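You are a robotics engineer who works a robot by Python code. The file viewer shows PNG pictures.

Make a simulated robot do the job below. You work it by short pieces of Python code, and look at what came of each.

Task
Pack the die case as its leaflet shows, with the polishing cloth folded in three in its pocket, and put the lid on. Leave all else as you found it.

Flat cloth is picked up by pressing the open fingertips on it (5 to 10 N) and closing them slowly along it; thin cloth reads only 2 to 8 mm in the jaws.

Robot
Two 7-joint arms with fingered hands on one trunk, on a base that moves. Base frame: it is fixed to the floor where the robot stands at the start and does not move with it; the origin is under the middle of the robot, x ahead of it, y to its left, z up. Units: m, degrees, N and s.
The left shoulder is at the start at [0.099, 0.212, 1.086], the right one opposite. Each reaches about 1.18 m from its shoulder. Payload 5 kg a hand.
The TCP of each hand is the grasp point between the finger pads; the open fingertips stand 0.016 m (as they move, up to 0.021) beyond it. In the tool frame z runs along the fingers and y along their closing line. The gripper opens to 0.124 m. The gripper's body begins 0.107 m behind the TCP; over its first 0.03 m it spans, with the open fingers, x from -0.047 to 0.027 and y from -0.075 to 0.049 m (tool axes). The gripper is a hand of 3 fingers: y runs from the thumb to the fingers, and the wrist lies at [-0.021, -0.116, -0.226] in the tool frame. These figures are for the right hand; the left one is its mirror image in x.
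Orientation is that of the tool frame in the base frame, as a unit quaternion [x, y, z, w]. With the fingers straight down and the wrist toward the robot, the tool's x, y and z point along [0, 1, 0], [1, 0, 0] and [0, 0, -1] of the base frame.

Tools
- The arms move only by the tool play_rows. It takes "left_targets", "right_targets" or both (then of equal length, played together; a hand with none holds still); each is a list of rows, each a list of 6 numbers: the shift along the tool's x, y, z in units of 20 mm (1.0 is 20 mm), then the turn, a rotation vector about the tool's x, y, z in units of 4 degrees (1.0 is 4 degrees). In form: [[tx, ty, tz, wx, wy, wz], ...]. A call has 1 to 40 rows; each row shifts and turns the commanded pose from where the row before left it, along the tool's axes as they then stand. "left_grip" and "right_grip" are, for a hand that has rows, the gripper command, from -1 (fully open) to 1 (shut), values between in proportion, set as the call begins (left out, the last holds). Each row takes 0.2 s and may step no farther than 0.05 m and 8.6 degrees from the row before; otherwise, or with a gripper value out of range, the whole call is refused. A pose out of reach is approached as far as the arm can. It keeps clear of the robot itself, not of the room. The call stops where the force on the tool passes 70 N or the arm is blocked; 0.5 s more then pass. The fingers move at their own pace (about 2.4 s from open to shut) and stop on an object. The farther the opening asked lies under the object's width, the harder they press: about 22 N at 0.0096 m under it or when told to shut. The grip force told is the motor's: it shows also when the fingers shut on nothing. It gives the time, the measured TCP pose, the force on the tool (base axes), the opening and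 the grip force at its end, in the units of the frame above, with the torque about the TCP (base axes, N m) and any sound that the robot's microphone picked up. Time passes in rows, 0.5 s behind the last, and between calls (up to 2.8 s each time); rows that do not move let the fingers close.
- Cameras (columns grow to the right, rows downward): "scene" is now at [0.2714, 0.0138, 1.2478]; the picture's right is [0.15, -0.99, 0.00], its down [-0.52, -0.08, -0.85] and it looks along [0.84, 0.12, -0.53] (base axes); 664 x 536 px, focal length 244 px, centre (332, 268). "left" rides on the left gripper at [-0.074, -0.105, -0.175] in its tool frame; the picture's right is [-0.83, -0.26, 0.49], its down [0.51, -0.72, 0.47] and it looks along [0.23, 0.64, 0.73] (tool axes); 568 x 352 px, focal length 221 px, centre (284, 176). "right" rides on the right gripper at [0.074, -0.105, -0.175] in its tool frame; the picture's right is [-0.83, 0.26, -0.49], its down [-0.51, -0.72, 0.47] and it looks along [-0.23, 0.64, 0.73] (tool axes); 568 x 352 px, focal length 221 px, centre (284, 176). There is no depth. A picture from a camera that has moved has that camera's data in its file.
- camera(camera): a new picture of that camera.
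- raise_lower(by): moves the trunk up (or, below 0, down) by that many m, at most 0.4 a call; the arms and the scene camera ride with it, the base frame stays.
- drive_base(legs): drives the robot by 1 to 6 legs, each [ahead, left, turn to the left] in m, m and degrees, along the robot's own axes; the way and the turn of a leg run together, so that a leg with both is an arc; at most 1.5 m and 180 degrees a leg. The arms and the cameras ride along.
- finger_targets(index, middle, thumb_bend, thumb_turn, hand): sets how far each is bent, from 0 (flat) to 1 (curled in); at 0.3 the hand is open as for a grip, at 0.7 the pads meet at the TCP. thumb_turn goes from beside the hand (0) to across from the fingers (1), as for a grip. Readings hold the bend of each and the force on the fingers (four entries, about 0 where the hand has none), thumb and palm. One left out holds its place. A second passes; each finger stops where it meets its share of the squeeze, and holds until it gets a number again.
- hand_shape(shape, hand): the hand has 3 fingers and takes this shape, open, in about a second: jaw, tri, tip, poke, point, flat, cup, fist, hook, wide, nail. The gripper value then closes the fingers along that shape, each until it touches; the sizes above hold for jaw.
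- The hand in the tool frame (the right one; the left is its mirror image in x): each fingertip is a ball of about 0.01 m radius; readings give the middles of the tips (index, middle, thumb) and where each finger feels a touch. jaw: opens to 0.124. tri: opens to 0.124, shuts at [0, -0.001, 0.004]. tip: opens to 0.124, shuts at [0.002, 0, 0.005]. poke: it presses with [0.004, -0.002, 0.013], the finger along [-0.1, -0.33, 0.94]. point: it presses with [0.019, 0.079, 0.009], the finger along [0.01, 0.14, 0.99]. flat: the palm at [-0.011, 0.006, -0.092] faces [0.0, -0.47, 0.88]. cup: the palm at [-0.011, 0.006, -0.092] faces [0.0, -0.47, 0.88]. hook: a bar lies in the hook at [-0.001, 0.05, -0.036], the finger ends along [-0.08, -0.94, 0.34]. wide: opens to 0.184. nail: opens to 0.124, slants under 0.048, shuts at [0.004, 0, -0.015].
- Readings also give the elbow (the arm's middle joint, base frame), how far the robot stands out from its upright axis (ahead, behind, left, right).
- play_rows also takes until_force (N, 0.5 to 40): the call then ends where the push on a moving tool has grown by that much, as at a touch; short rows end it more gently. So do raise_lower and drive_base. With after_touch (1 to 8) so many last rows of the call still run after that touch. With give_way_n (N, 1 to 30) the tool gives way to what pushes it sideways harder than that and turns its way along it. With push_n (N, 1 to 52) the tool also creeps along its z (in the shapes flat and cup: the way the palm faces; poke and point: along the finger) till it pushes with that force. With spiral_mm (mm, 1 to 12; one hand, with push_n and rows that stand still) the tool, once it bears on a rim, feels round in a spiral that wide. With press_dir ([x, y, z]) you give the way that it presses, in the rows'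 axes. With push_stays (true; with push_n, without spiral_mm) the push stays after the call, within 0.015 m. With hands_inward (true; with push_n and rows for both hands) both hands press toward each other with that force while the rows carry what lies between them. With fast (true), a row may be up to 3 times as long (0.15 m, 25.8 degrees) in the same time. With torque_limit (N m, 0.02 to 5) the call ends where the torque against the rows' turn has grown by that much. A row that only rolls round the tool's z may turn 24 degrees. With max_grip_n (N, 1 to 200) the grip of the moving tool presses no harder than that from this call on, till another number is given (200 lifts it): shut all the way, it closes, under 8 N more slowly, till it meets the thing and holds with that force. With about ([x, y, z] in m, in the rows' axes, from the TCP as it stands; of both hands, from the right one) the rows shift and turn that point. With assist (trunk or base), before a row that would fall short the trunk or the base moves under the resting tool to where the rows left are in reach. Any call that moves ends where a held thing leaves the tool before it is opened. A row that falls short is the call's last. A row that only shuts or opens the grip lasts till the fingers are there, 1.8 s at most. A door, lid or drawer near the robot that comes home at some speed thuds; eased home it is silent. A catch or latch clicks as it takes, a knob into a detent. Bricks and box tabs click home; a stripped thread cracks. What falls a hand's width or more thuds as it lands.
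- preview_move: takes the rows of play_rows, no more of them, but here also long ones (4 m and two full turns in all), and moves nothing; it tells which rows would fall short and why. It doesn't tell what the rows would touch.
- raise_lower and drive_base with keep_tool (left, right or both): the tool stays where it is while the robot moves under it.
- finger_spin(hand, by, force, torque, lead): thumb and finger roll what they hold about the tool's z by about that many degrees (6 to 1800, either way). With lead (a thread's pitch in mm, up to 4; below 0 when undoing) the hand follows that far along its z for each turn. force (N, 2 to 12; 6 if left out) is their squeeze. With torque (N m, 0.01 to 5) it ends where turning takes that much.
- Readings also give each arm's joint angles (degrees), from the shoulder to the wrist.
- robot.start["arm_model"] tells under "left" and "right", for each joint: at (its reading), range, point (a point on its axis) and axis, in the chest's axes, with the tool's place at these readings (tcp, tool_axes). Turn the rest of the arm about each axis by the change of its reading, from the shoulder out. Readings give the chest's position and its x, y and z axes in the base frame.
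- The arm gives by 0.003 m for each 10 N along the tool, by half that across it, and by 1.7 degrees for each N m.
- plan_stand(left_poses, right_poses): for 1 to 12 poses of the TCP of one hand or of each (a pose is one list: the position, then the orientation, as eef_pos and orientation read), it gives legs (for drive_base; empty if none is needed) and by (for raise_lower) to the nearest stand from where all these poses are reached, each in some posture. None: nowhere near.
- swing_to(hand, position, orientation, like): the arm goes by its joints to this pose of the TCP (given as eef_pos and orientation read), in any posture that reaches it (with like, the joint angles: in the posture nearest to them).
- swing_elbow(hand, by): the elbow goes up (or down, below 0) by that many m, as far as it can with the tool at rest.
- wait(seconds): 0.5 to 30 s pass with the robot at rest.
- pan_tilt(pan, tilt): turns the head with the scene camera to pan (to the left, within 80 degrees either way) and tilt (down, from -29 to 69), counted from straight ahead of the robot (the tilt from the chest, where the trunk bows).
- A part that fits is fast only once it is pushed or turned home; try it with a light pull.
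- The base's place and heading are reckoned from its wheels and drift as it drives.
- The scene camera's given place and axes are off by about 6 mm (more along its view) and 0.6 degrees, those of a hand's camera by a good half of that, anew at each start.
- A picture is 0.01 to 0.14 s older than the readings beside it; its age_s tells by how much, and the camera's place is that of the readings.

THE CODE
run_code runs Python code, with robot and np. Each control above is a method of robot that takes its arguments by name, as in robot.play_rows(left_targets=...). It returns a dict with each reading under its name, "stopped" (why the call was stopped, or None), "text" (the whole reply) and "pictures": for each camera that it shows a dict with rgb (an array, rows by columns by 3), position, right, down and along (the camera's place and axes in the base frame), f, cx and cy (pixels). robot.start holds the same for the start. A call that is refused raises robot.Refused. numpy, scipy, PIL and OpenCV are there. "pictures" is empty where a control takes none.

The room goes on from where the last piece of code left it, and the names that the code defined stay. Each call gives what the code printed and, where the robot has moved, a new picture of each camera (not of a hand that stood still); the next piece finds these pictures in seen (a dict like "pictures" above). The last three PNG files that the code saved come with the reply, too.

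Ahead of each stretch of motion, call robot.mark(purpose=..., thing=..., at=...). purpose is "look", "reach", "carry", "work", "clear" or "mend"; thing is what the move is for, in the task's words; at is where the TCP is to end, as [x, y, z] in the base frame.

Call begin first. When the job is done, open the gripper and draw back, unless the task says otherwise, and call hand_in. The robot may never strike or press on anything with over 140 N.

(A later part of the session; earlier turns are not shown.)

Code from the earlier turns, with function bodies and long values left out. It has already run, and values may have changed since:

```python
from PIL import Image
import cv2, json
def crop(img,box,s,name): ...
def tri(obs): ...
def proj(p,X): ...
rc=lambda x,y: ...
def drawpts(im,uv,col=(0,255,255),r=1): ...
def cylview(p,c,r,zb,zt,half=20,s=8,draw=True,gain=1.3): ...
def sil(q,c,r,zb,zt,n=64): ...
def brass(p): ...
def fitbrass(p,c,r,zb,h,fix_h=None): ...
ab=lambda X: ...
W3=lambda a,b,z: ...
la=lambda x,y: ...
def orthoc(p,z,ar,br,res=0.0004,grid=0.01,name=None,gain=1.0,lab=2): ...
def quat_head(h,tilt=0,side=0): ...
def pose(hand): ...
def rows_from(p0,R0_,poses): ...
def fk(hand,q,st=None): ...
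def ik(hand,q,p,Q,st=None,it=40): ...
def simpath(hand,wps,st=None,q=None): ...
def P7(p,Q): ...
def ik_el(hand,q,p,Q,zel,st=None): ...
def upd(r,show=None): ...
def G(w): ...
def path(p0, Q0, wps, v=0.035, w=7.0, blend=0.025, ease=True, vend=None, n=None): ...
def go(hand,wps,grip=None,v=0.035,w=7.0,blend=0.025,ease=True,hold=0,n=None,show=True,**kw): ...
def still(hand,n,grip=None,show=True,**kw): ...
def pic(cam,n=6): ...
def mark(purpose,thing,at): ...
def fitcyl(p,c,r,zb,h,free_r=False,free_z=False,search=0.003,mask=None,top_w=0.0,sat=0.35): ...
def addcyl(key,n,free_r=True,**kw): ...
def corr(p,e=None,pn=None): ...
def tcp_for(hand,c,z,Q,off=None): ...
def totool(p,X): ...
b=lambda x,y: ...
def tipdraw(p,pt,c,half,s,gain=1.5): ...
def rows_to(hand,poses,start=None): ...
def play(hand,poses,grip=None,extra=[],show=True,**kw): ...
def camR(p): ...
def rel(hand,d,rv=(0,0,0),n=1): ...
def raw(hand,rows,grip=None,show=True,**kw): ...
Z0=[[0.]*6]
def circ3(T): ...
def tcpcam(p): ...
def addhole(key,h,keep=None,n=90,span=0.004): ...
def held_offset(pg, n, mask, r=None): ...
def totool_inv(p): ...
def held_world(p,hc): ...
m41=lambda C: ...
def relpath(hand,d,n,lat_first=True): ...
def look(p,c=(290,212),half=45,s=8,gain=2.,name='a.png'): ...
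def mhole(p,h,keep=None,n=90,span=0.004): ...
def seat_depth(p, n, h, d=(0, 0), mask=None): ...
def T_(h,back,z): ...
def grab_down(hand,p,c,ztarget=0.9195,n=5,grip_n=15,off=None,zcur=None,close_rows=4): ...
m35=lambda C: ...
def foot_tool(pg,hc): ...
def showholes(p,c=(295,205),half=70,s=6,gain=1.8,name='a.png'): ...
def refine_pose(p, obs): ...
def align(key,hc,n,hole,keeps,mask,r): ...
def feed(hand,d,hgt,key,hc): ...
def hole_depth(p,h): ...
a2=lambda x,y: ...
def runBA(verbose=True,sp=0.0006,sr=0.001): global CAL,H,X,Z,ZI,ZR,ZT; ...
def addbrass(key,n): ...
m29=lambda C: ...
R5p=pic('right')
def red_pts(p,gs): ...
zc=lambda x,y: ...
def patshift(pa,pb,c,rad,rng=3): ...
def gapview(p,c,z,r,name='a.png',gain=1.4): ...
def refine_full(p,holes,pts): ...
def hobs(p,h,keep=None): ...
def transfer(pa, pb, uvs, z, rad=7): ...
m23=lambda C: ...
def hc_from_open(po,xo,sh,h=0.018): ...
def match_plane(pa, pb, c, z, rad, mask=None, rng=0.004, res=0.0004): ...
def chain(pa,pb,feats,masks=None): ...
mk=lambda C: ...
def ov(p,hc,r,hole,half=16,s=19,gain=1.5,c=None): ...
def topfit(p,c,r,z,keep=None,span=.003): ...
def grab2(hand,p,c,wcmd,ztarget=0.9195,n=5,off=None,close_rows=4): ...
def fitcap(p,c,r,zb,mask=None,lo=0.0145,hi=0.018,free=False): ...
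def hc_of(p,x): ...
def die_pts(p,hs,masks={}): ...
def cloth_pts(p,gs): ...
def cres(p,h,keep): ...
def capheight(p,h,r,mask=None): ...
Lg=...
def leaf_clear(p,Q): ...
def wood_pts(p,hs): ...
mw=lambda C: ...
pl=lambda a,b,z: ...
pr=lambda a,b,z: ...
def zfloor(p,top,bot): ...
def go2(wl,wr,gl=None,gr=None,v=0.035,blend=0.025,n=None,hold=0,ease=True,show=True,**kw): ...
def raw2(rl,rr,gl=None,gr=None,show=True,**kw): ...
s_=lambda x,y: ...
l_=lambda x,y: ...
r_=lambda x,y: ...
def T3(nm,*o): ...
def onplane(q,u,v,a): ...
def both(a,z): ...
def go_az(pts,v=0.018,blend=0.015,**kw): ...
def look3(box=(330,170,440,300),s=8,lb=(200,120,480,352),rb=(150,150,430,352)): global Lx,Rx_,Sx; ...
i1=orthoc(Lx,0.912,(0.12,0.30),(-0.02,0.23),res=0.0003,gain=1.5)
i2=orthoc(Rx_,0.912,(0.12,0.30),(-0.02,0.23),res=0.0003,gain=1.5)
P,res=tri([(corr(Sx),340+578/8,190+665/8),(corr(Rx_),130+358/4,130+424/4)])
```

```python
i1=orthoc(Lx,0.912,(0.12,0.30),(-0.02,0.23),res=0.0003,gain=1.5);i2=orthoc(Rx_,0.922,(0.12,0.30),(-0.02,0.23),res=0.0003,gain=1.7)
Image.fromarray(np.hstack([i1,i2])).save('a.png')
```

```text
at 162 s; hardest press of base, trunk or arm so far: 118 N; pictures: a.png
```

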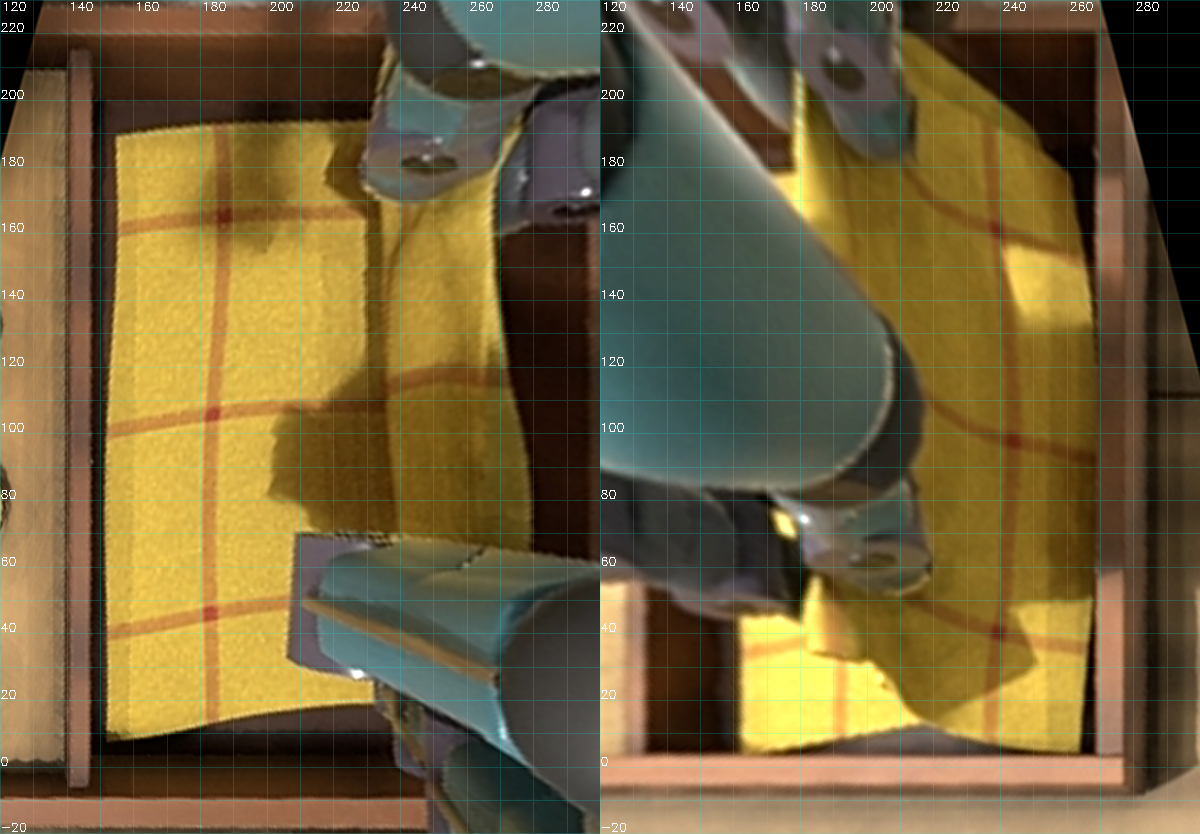

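```python
BL_=0.156;BR_=0.047
mark('work','polishing cloth',W3(0.186,0.156,0.944))
go_az([(0.198,0.964),(0.182,0.944)],v=0.010,blend=0.008)
look3(box=(340,205,450,315),lb=(200,120,480,352),rb=(130,130,410,352))
```

```text
left t 163.7 pos [ 0.8594 -0.0279  0.943 ] ab [0.1862 0.1565] head -74.7 z [-0.006 -0.003 -1.   ] F [-1.5, -0.6, 0.3] M [-0.03, 0.01, 0.0] w 0.0 gf 10.0
   q [106.8, 24.6, -73.5, 72.7, 94.9, -65.2, -32.1] elbow [0.5201, 0.3769, 1.1267] ff [0.0, 0.1, 0.0, 0.1, 0.0, 0.0] tips [[-0.0079, 0.0041, 0.0051], [0.0149, 0.0002, 0.004], [-0.0008, -0.0141, 0.0049]]
    ["left joints allow a turn about the tool's z of: [80.0, -70.0]", "right joints allow a turn about the tool's z of: [170.0, -80.0]", 'hardest press of base, trunk or arm so far: 118 N', 'stops so far: 1']
right t 163.7 pos [ 0.7499 -0.0493  0.9434] ab [0.1778 0.0452] head 105.3 z [ 0.    -0.002 -1.   ] F [1.9, 0.2, -0.3] M [0.02, 0.0, 0.03] w 0.0 gf 10.2
   q [109.2, 35.6, -79.5, 85.0, 113.0, -74.1, -60.5] elbow [0.4817, -0.4632, 1.1437] ff [0.0, 0.0, 0.0, 0.1, 0.0, 0.0] tips [[0.01, 0.0057, 0.0063], [-0.0153, 0.0025, 0.0049], [0.0002, -0.011, 0.004]]
    ['']
at 164 s; hardest press of base, trunk or arm so far: 118 N; pictures: scene, right, left, a.png, b.png, c.png
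```

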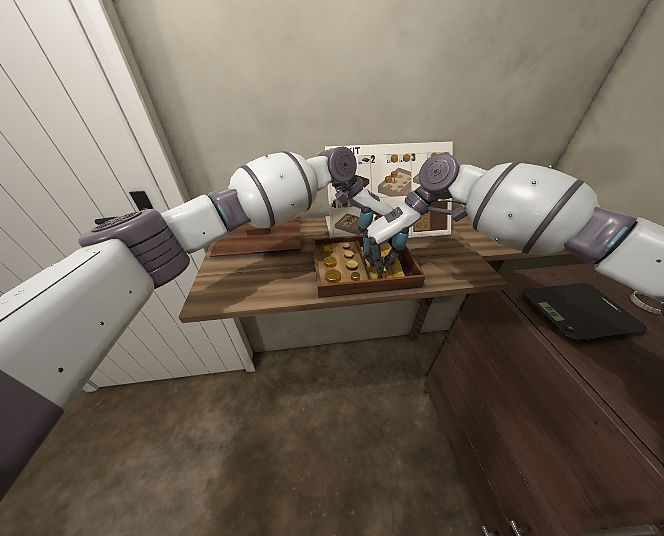

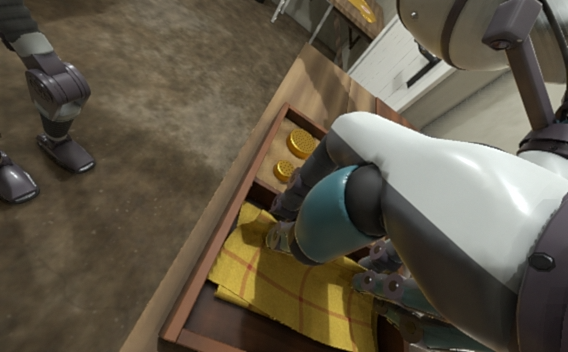

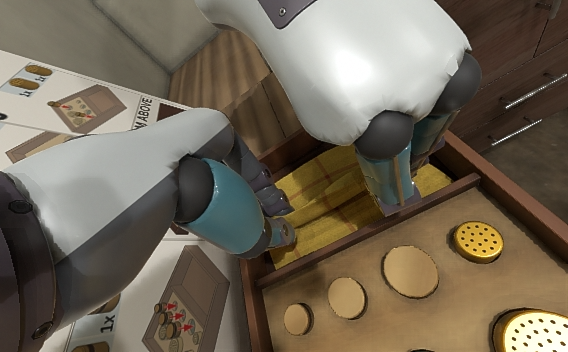

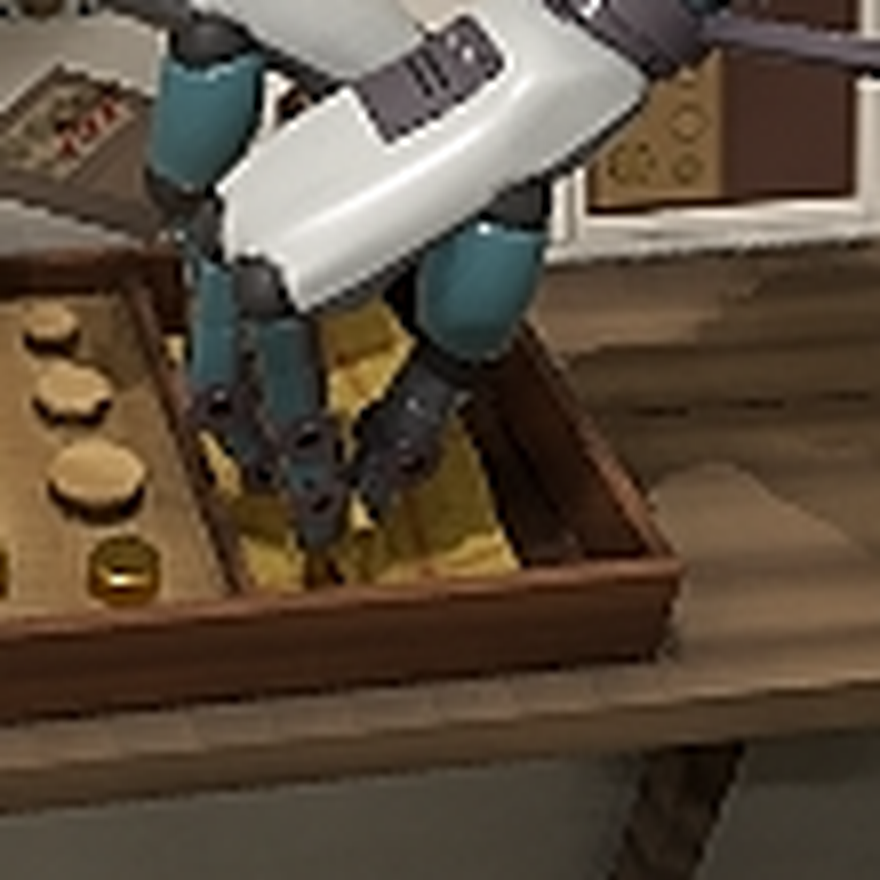

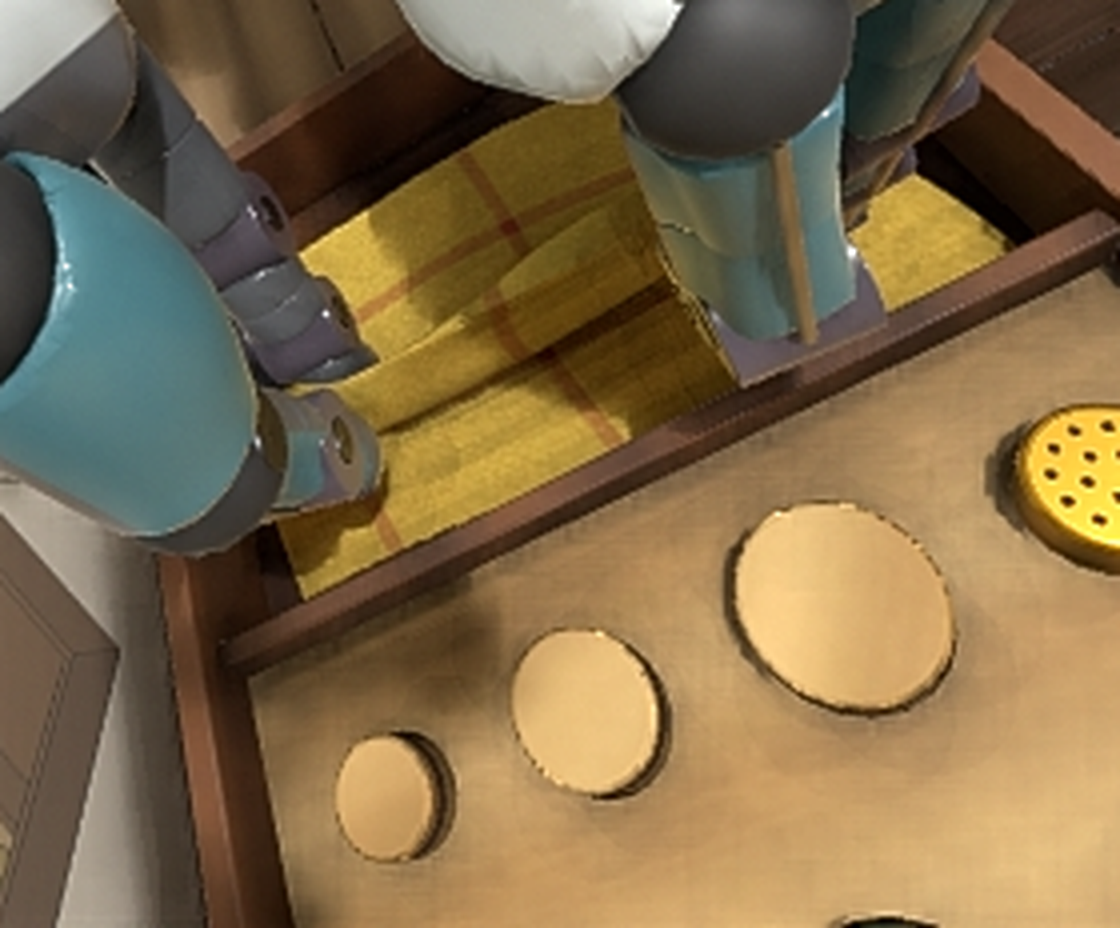

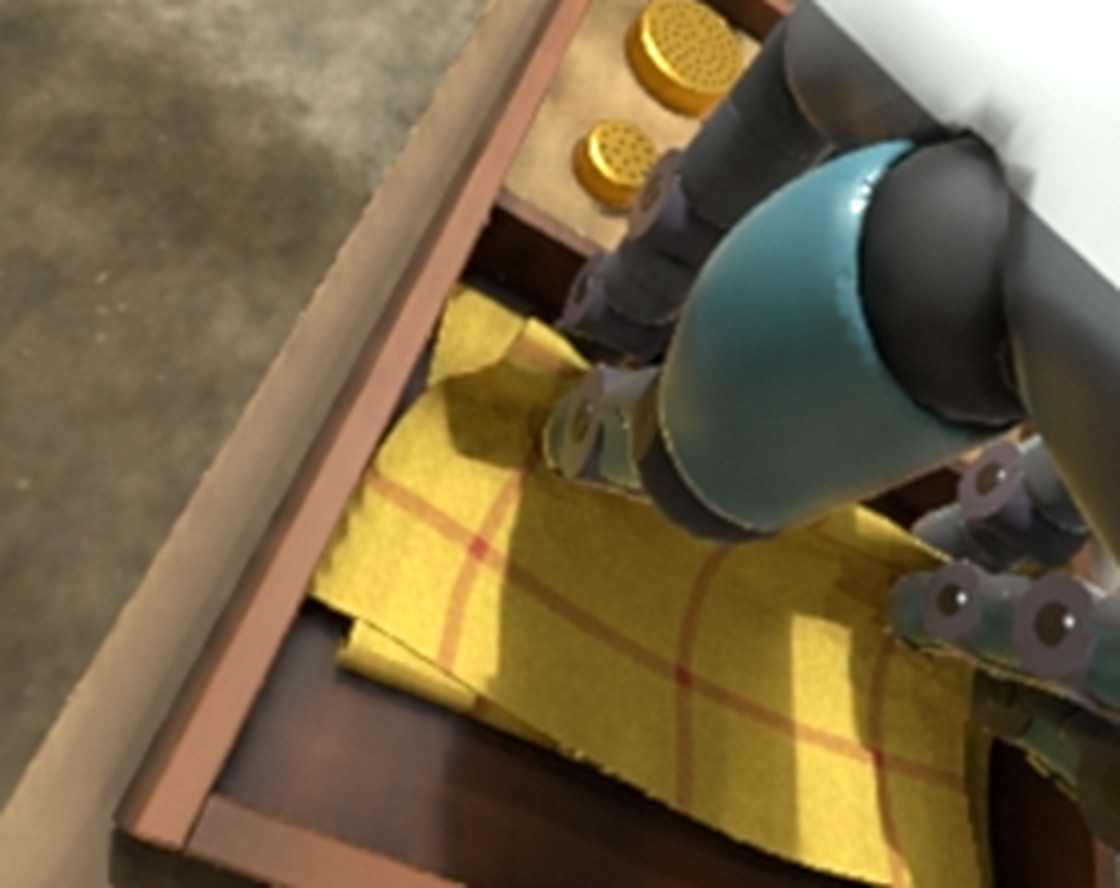

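```python
i1=orthoc(Lx,0.92,(0.12,0.30),(-0.02,0.23),res=0.0003,gain=1.5);i2=orthoc(Rx_,0.918,(0.12,0.30),(-0.02,0.23),res=0.0003,gain=1.7)
Image.fromarray(np.hstack([i1,i2])).save('a.png')
for nm,s,l in [('g270 mid',(684,678),(511,229))]:
    P,res=tri([(corr(Rx_),130+s[0]/4,130+s[1]/4),(corr(Lx),200+l[0]/4,120+l[1]/4)]);print(nm,ab(P),P[2],res)
```

```text
g270 mid [0.2209 0.099 ] 0.9108 [0.0006 0.0006]
at 164 s; hardest press of base, trunk or arm so far: 118 N; pictures: a.png
```

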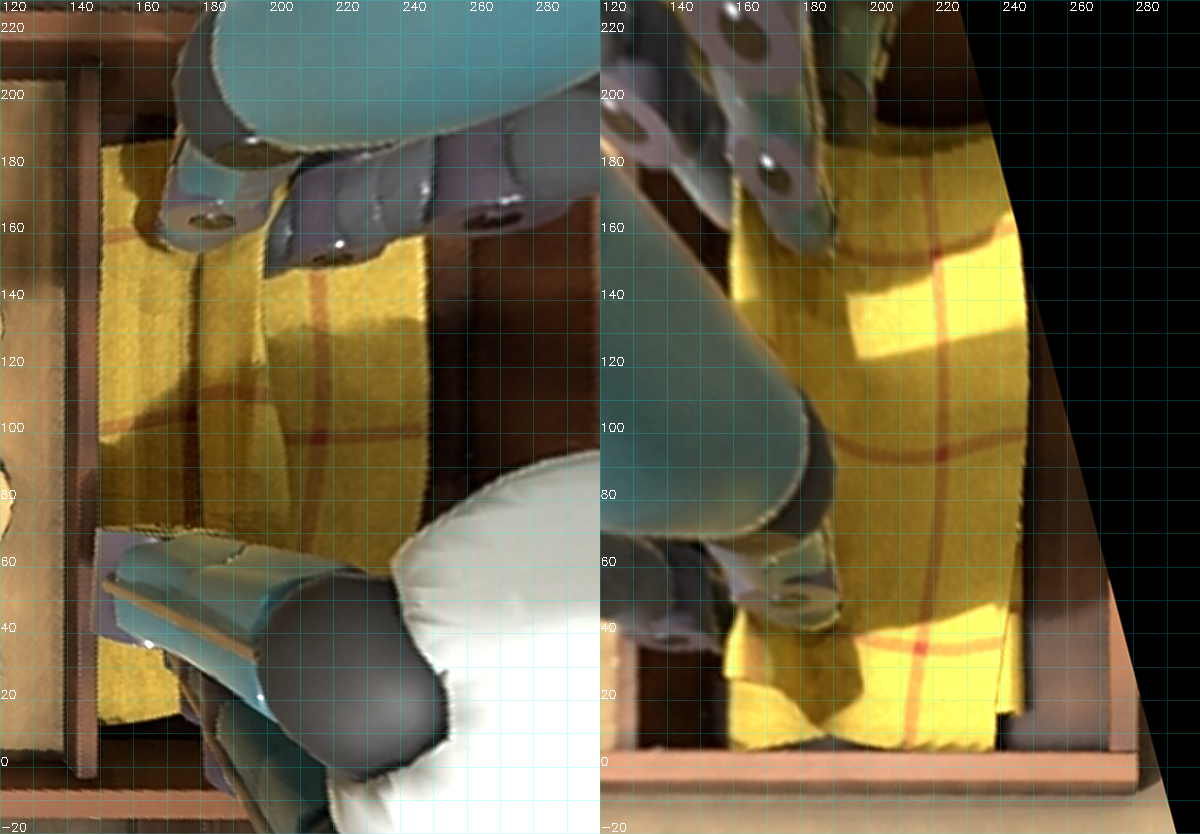

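```python
mark('clear','polishing cloth',W3(0.172,0.156,1.0))
raw2(Z0*3,Z0*3,gl=G(0.018),gr=G(0.018))
go_az([(0.181,0.954),(0.168,0.966),(0.164,1.0)],v=0.012,blend=0.006)
look3(box=(340,205,450,315),lb=(200,120,480,352),rb=(130,130,410,352))
```

```text
left t 165.1 pos [ 0.8598 -0.0278  0.9431] ab [0.1862 0.1569] head -74.7 z [-0.006 -0.003 -1.   ] F [-0.6, -1.4, 0.1] M [-0.01, -0.01, 0.01] w 0.0188 gf 0.1
   q [106.8, 24.6, -73.5, 72.6, 94.9, -65.2, -32.1] elbow [0.5201, 0.3769, 1.1267] ff [0.0, 0.0, 0.0, 0.1, 0.0, 0.0] tips [[-0.0077, 0.0178, 0.0039], [0.0163, 0.0195, 0.005], [-0.0005, -0.0191, 0.0027]]
    ['left_mean force: [-0.44, -0.08, 0.13]', 'right_mean force: [0.55, 0.06, 0.04]', "left joints allow a turn about the tool's z of: [80.0, -70.0]", "right joints allow a turn about the tool's z of: [170.0, -80.0]", 'hardest press of base, trunk or arm so far: 118 N', 'stops so far: 1']
right t 165.1 pos [ 0.7497 -0.0497  0.9438] ab [0.1781 0.0449] head 105.3 z [ 0.    -0.002 -1.   ] F [-0.1, 0.5, 0.4] M [-0.01, -0.01, 0.02] w 0.0195 gf 0.0
   q [109.2, 35.7, -79.5, 85.0, 113.0, -74.1, -60.4] elbow [0.4835, -0.4623, 1.1474] ff [0.1, 0.0, 0.0, 0.1, 0.1, 0.0] tips [[0.0086, 0.0182, 0.0051], [-0.0151, 0.019, 0.0047], [0.0, -0.0201, 0.0032]]
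    ['']
left t 167.0 pos [ 0.8531 -0.011   1.0012] ab [0.1683 0.1549] head -74.7 z [ 0.002 -0.002 -1.   ] F [0.4, -0.4, -0.5] M [-0.02, -0.01, -0.03] w 0.0188 gf 0.1
   q [110.2, 26.8, -72.4, 75.4, 96.5, -68.2, -30.4] elbow [0.5135, 0.3989, 1.1504] ff [0.0, 0.0, 0.0, 0.0, 0.0, 0.1] tips [[-0.0077, 0.0178, 0.0039], [0.0163, 0.0195, 0.005], [-0.0005, -0.0191, 0.0027]]
    ["left joints allow a turn about the tool's z of: [80.0, -80.0]", "right joints allow a turn about the tool's z of: [170.0, -80.0]", 'hardest press of base, trunk or arm so far: 118 N', 'stops so far: 1']
right t 167.0 pos [ 0.7488 -0.0334  1.0003] ab [0.1622 0.0484] head 105.3 z [ 0.    -0.002 -1.   ] F [0.0, -0.1, 0.3] M [0.03, 0.01, 0.01] w 0.0195 gf 0.0
   q [113.2, 34.4, -78.7, 85.4, 114.8, -76.3, -57.0] elbow [0.4902, -0.4523, 1.1706] ff [0.0, 0.0, 0.0, 0.1, 0.0, 0.1] tips [[0.0086, 0.0182, 0.0051], [-0.0151, 0.019, 0.0047], [0.0, -0.0201, 0.0032]]
    ['']
at 167 s; hardest press of base, trunk or arm so far: 118 N; pictures: scene, right, left, a.png, b.png, c.png
```

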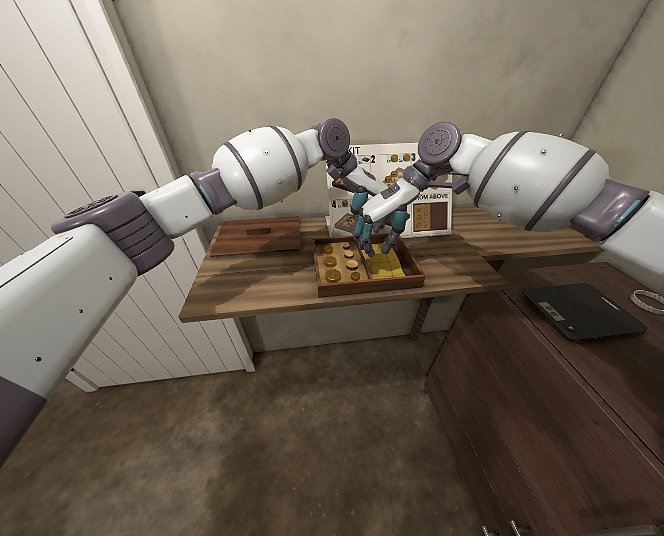

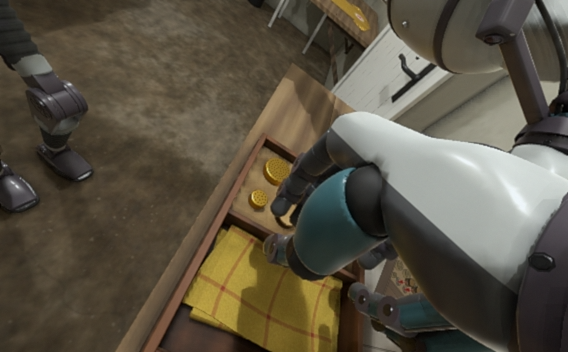

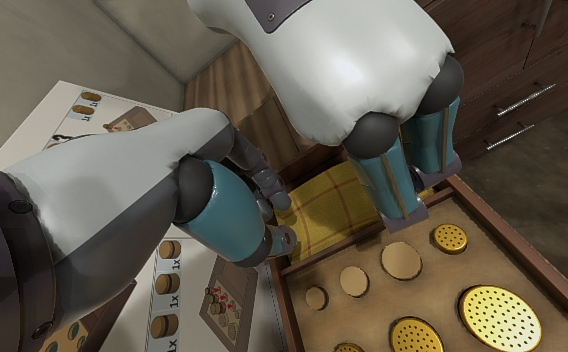

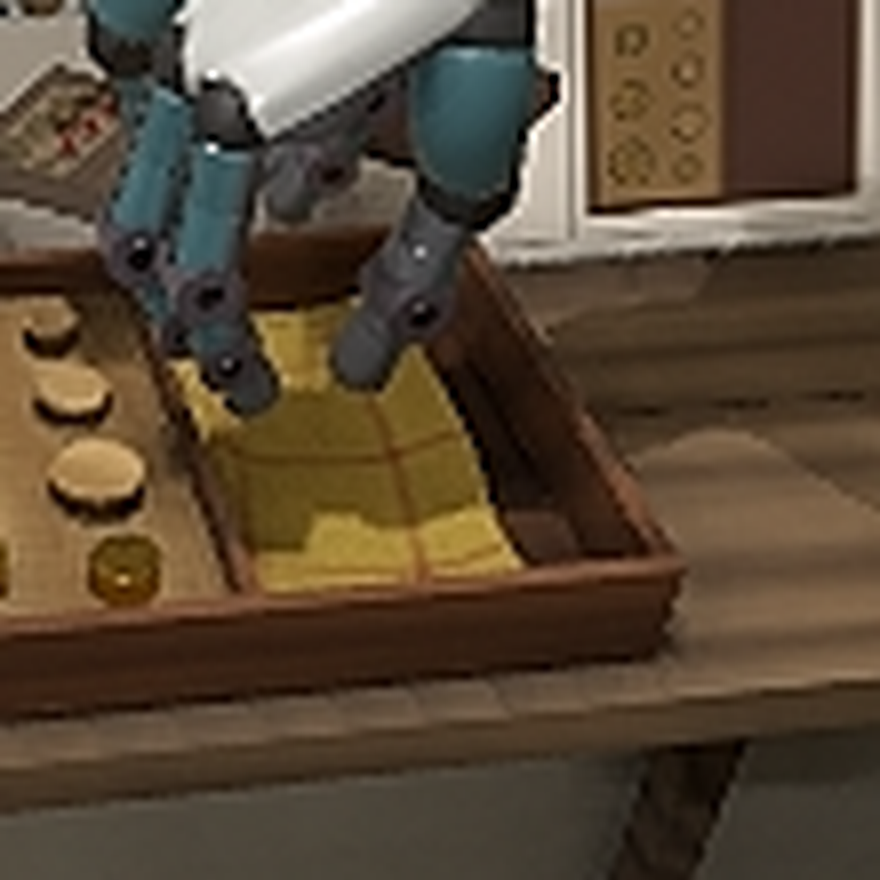

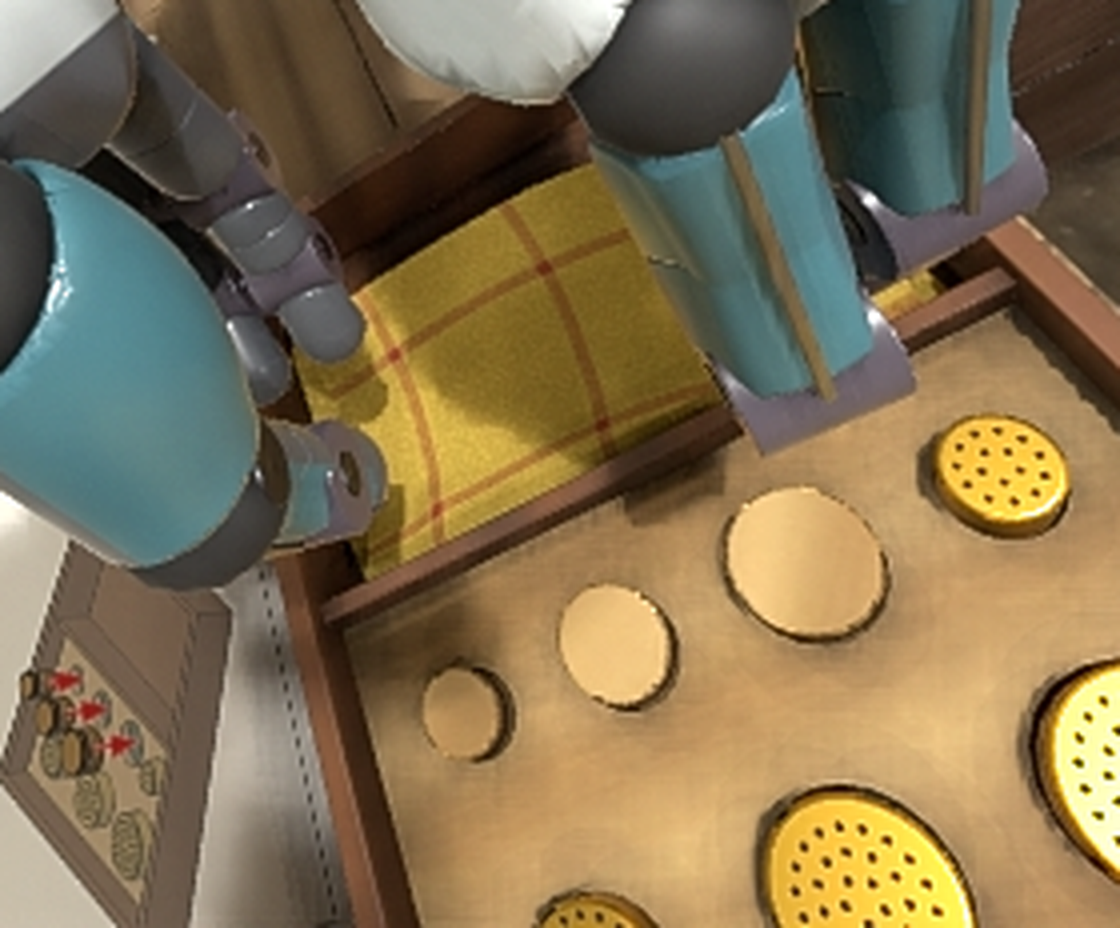

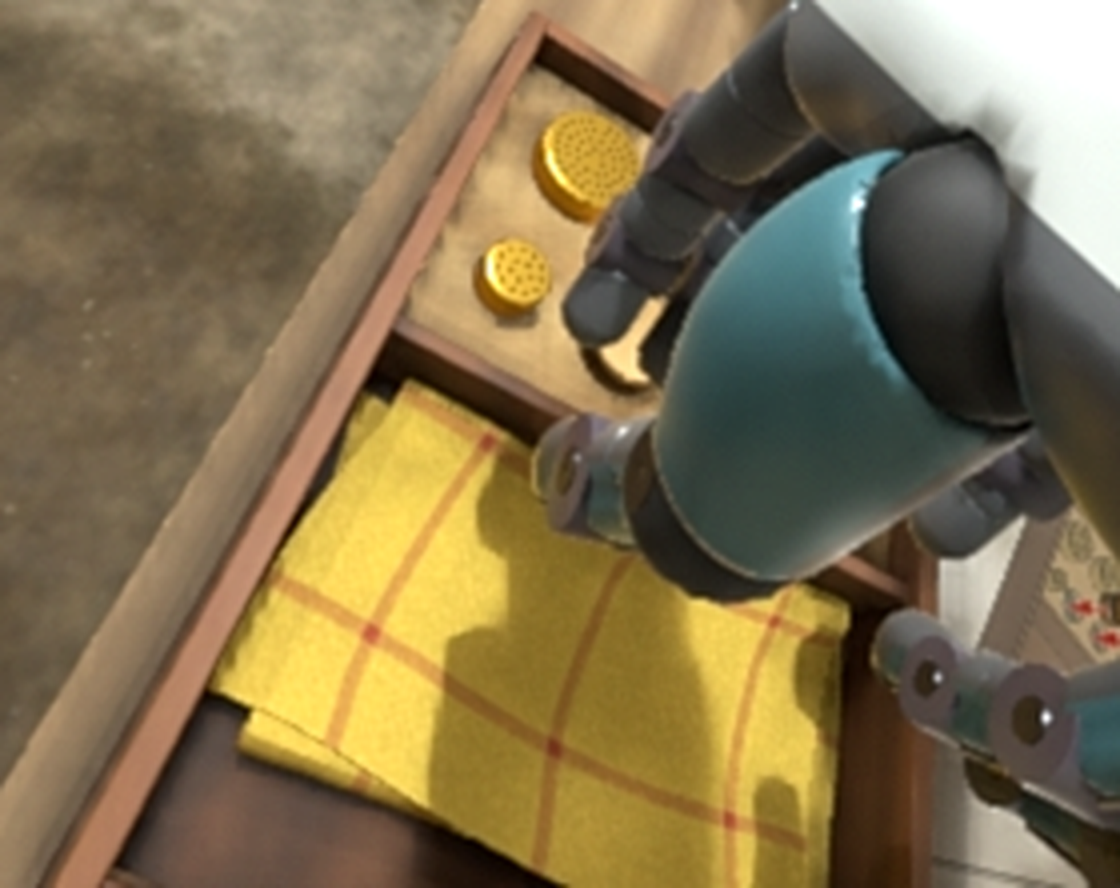

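```python
Lc,Rc,Sc=Lx,Rx_,Sx
for nm,s,l in [('g270 mid',(555,747),(545,268)),('g270 far',(730,821),(395,355)),('g210 far',(775,622),(438,510))]:
    P,res=tri([(corr(Rx_),130+s[0]/4,130+s[1]/4),(corr(Lx),200+l[0]/4,120+l[1]/4)]);print(nm,ab(P),P[2],res)
i1=orthoc(Lx,0.918,(0.12,0.30),(-0.02,0.23),res=0.0003,gain=1.5);i2=orthoc(Rx_,0.918,(0.12,0.30),(-0.02,0.23),res=0.0003,gain=1.3)
Image.fromarray(np.hstack([i1,i2])).save('a.png')
Rx6=pic('right',6)
crop(np.clip(Rx6['rgb']*1.3,0,255).astype(np.uint8),(165,200,265,340),8,'b.png')
crop(np.clip(Rx6['rgb']*1.5,0,255).astype(np.uint8),(280,250,370,352),10,'c.png')
```

```text
g270 mid [0.2195 0.0974] 0.9151 [0.001 0.001]
g270 far [0.2192 0.1579] 0.9146 [0.0009 0.0009]
g210 far [0.1618 0.1622] 0.9167 [0.0008 0.0008]
at 167 s; hardest press of base, trunk or arm so far: 118 N; pictures: a.png, b.png, c.png
```

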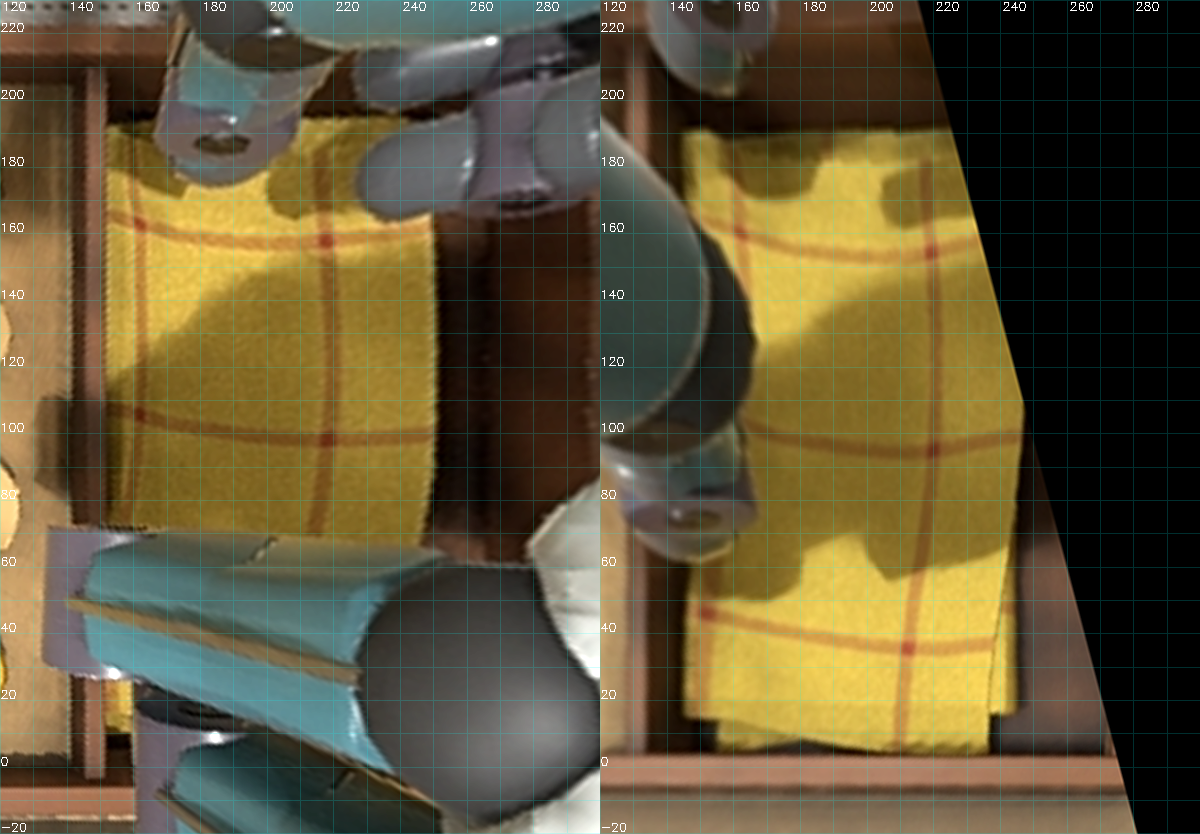

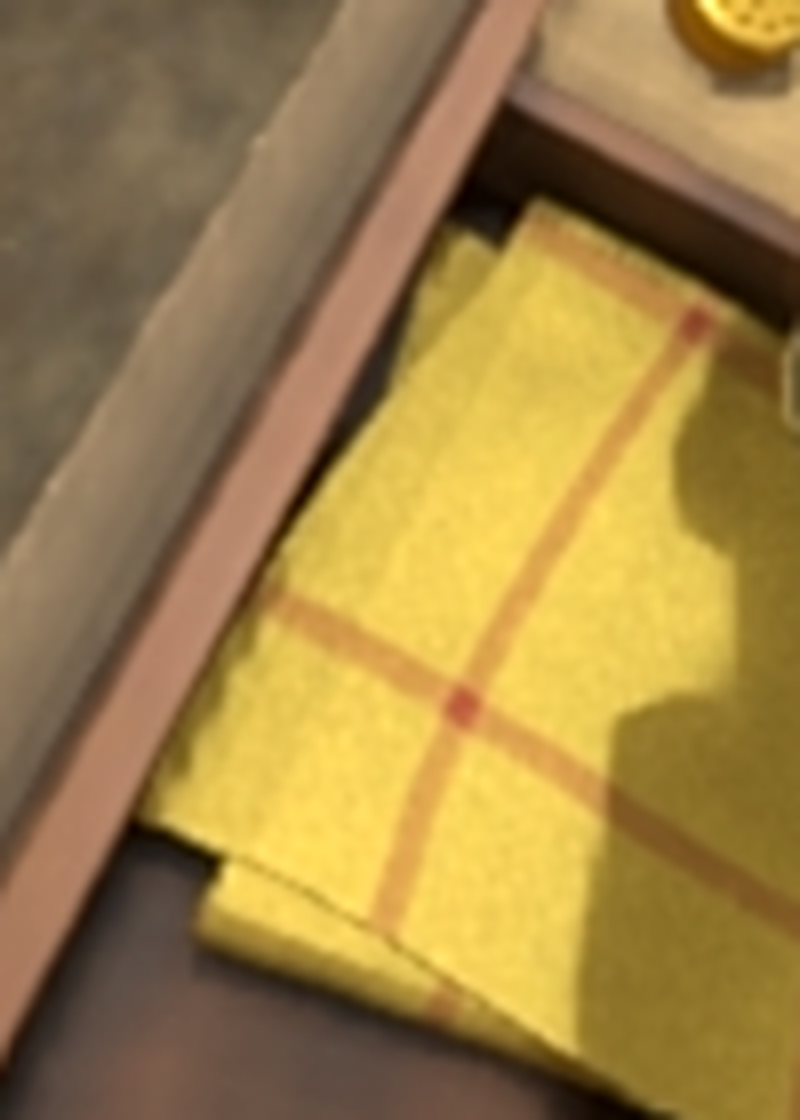

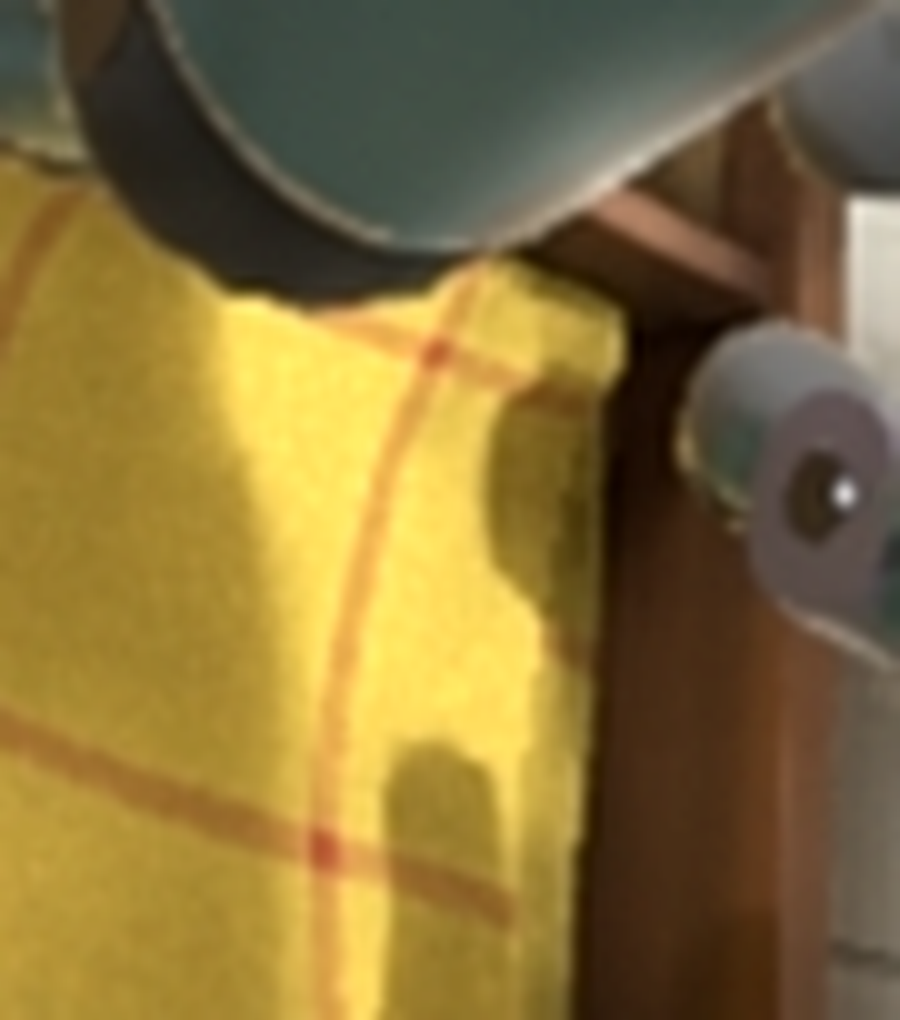

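```python
S6=pic('scene',10)
crop(S6['rgb'],(200,205,320,270),10,'a.png')
names=['L0','Lg','Lh','R5p','R6p','Rp','Rv','S0','S4','S6']
hc=W3(-0.18,0.315,0.93)
for n in names:
    p=globals()[n];q=corr(p);d=hc-q['position'];print(n,ab(q['position']),round(q['position'][2],3),'dist',np.linalg.norm(d).round(3),proj(q,hc).round(0),'depth',(d@q['along']).round(3))
allp=[(k,v) for k,v in globals().items() if isinstance(v,dict) and 'rgb' in v and 'position' in v]
for k,p in allp:
    try:
        q=corr(p);d=hc-q['position'];uv=proj(q,hc);h,w=p['rgb'].shape[:2]
        if d@q['along']>0.05 and 0<uv[0]<w and 0<uv[1]<h: print(k,p.get('cam'),ab(q['position']),round(q['position'][2],3),np.linalg.norm(d).round(3),uv.round(0))
    except Exception as e: pass
```

```text
L0 [-0.1788  0.0369] 1.21 dist 0.395 [288. 163.] depth 0.394
Lg [0.0531 0.1984] 1.174 dist 0.357 [187. 301.] depth 0.291
Lh [0.0929 0.2006] 1.121 dist 0.352 [125. 311.] depth 0.256
R5p [-0.0376  0.063 ] 1.129 dist 0.351 [147.  42.] depth 0.265
R6p [-0.0372  0.0639] 1.12 dist 0.346 [146.  35.] depth 0.258
Rp [ 0.1212 -0.0477] 1.127 dist 0.511 [313.  68.] depth 0.456
Rv [0.1203 0.0032] 1.124 dist 0.474 [296.  62.] depth 0.421
S0 [-0.0094 -0.4009] 1.248 dist 0.802 [250. 237.] depth 0.754
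S4 [-0.0178 -0.4374] 1.366 dist 0.885 [257. 229.] depth 0.836
S6 [-0.018  -0.4375] 1.367 dist 0.885 [257. 229.] depth 0.837
S0 scene [-0.0094 -0.4009] 1.248 0.802 [250. 237.]
L0 left [-0.1788  0.0369] 1.21 0.395 [288. 163.]
Sq scene [-0.0104 -0.4031] 1.246 0.803 [251. 236.]
Lq left [-0.2094  0.0728] 1.326 0.465 [276. 351.]
Rq right [ 0.1217 -0.0475] 1.115 0.507 [316.  64.]
p scene [-0.018  -0.4375] 1.367 0.885 [257. 229.]
pp scene [-0.0094 -0.4009] 1.248 0.802 [250. 237.]
q scene [-0.0172 -0.4391] 1.367 0.887 [258. 228.]
L1p left [0.1174 0.1993] 1.176 0.403 [213. 212.]
L2p left [0.1351 0.2254] 1.141 0.39 [206. 185.]
Sp scene [-0.0094 -0.4012] 1.248 0.802 [250. 237.]
qs scene [-0.0173 -0.4393] 1.368 0.887 [258. 228.]
L3p left [0.1357 0.226 ] 1.093 0.366 [180. 169.]
L4p left [0.1368 0.2264] 1.096 0.368 [181. 170.]
L5p left [ 0.0226 -0.0925] 1.139 0.501 [ 99. 314.]
L6p left [ 0.0237 -0.0937] 1.122 0.496 [ 86. 315.]
L7p left [ 0.0239 -0.0919] 1.115 0.491 [ 81. 315.]
L8p left [ 0.0241 -0.0918] 1.115 0.491 [ 81. 315.]
Ld left [ 0.0247 -0.0319] 1.117 0.444 [ 88. 340.]
Le left [ 0.0247 -0.032 ] 1.117 0.444 [ 88. 340.]
Lf left [-0.0848  0.0973] 1.187 0.35 [253. 217.]
S4 scene [-0.0178 -0.4374] 1.366 0.885 [257. 229.]
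R5p right [-0.0376  0.063 ] 1.129 0.351 [147.  42.]
R6p right [-0.0372  0.0639] 1.12 0.346 [146.  35.]
R7p right [-0.0384  0.0636] 1.12 0.345 [147.  36.]
Rc right [ 0.2598 -0.024 ] 1.175 0.607 [397. 164.]
S5 scene [-0.0179 -0.4378] 1.369 0.886 [257. 230.]
Rh right [ 0.1738 -0.0737] 1.127 0.561 [383. 125.]
qh right [ 0.1671 -0.0704] 1.128 0.555 [383. 128.]
Ri right [ 0.1766 -0.0767] 1.122 0.563 [386. 123.]
Rj right [ 0.1757 -0.0754] 1.121 0.562 [386. 122.]
Rk right [ 0.1741 -0.0741] 1.115 0.558 [388. 121.]
Rl right [ 0.1739 -0.0745] 1.114 0.558 [389. 121.]
Rp right [ 0.1212 -0.0477] 1.127 0.511 [313.  68.]
Rr right [ 0.1218 -0.0475] 1.115 0.507 [316.  64.]
Rv right [0.1203 0.0032] 1.124 0.474 [296.  62.]
Rw right [ 0.1198 -0.0005] 1.121 0.475 [298.  61.]
Rx right [ 0.1205 -0.0013] 1.115 0.474 [300.  59.]
Ry right [ 0.1204 -0.0015] 1.115 0.474 [300.  59.]
Rz right [ 0.3464 -0.0672] 1.174 0.695 [365. 103.]
Lg left [0.0531 0.1984] 1.174 0.357 [187. 301.]
Lh left [0.0929 0.2006] 1.121 0.352 [125. 311.]
Li left [0.0942 0.1975] 1.102 0.344 [108. 308.]
Lj left [0.0942 0.1976] 1.102 0.344 [108. 309.]
Sa scene [-0.0182 -0.4375] 1.367 0.885 [257. 229.]
Lo left [-0.2334  0.0712] 1.115 0.311 [162. 346.]
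R_a right [-0.0327 -0.038 ] 1.116 0.425 [456. 290.]
Sb scene [-0.0179 -0.439 ] 1.368 0.887 [257. 229.]
Lp left [-0.2332  0.068 ] 1.091 0.3 [137. 349.]
R_b right [-0.0319 -0.0385] 1.092 0.416 [473. 288.]
Sc scene [-0.018  -0.4375] 1.367 0.885 [257. 229.]
R_c right [-0.0087 -0.033 ] 1.327 0.555 [348. 287.]
ql_ left [-0.2134  0.0703] 1.327 0.467 [275. 348.]
qr_ right [-0.0152 -0.0306] 1.328 0.552 [348. 292.]
Sx scene [-0.018  -0.4375] 1.367 0.885 [257. 229.]
Rx_ right [ 0.2598 -0.024 ] 1.175 0.607 [397. 164.]
Rx6 right [ 0.2598 -0.024 ] 1.175 0.607 [397. 164.]
S6 scene [-0.018  -0.4375] 1.367 0.885 [257. 229.]
at 167 s; hardest press of base, trunk or arm so far: 118 N; pictures: a.png
```

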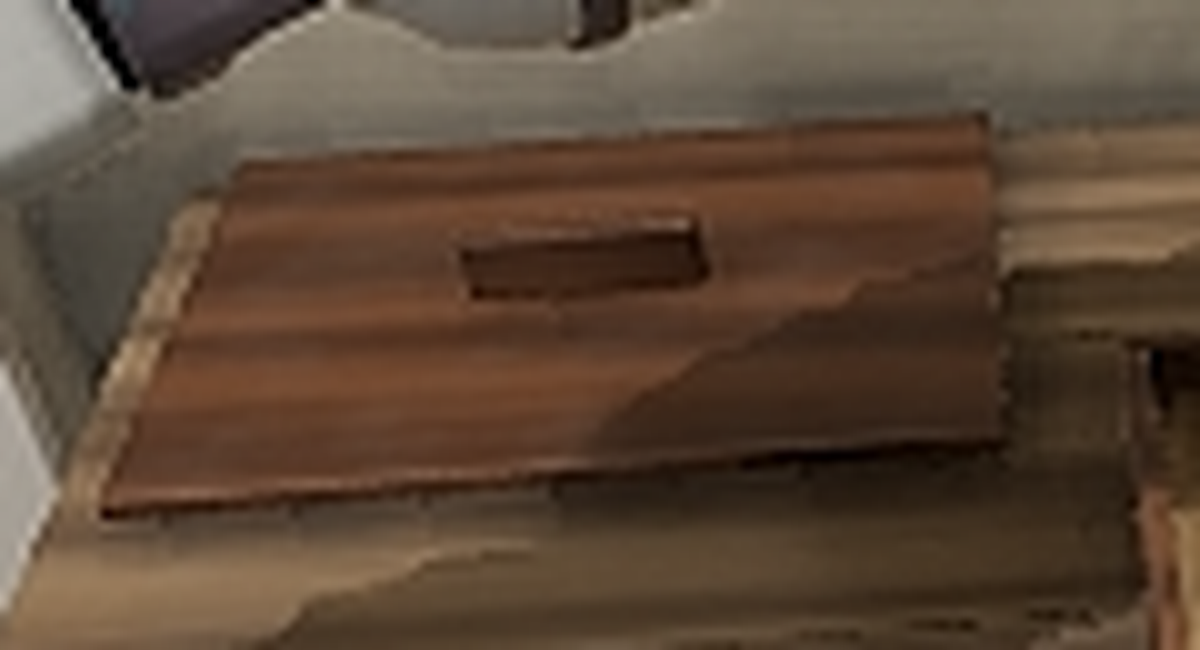

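```python
def tile(names,half=45,s=5,c=None,gain=1.4,name='a.png',cols=3):
    ims=[]
    for n in names:
        p=globals()[n];uv=proj(corr(p),hc if c is None else c);x,y=int(uv[0])-half,int(uv[1])-half
        im=Image.fromarray(np.clip(p['rgb']*gain,0,255).astype(np.uint8)).crop((x,y,x+2*half,y+2*half)).resize((2*half*s,2*half*s),Image.LANCZOS)
        a=np.array(im);cv2.putText(a,'%s %d %d'%(n,x,y),(4,16),0,0.55,(255,255,0),1);ims.append(a)
    while len(ims)%cols: ims.append(ims[0]*0)
    Image.fromarray(np.vstack([np.hstack(ims[i:i+cols]) for i in range(0,len(ims),cols)])).save(name)
tile(['L0','Lg','Lh','R5p','Rp','Lf','L5p','Li','L1p'],name='a.png')
Image.fromarray(np.clip(Lg['rgb']*1.4,0,255).astype(np.uint8)).resize((1420,880),Image.LANCZOS).save('b.png')
Image.fromarray(np.clip(R5p['rgb']*1.4,0,255).astype(np.uint8)).resize((1420,880),Image.LANCZOS).save('c.png')
```

```text
at 167 s; hardest press of base, trunk or arm so far: 118 N; pictures: a.png, b.png, c.png
```

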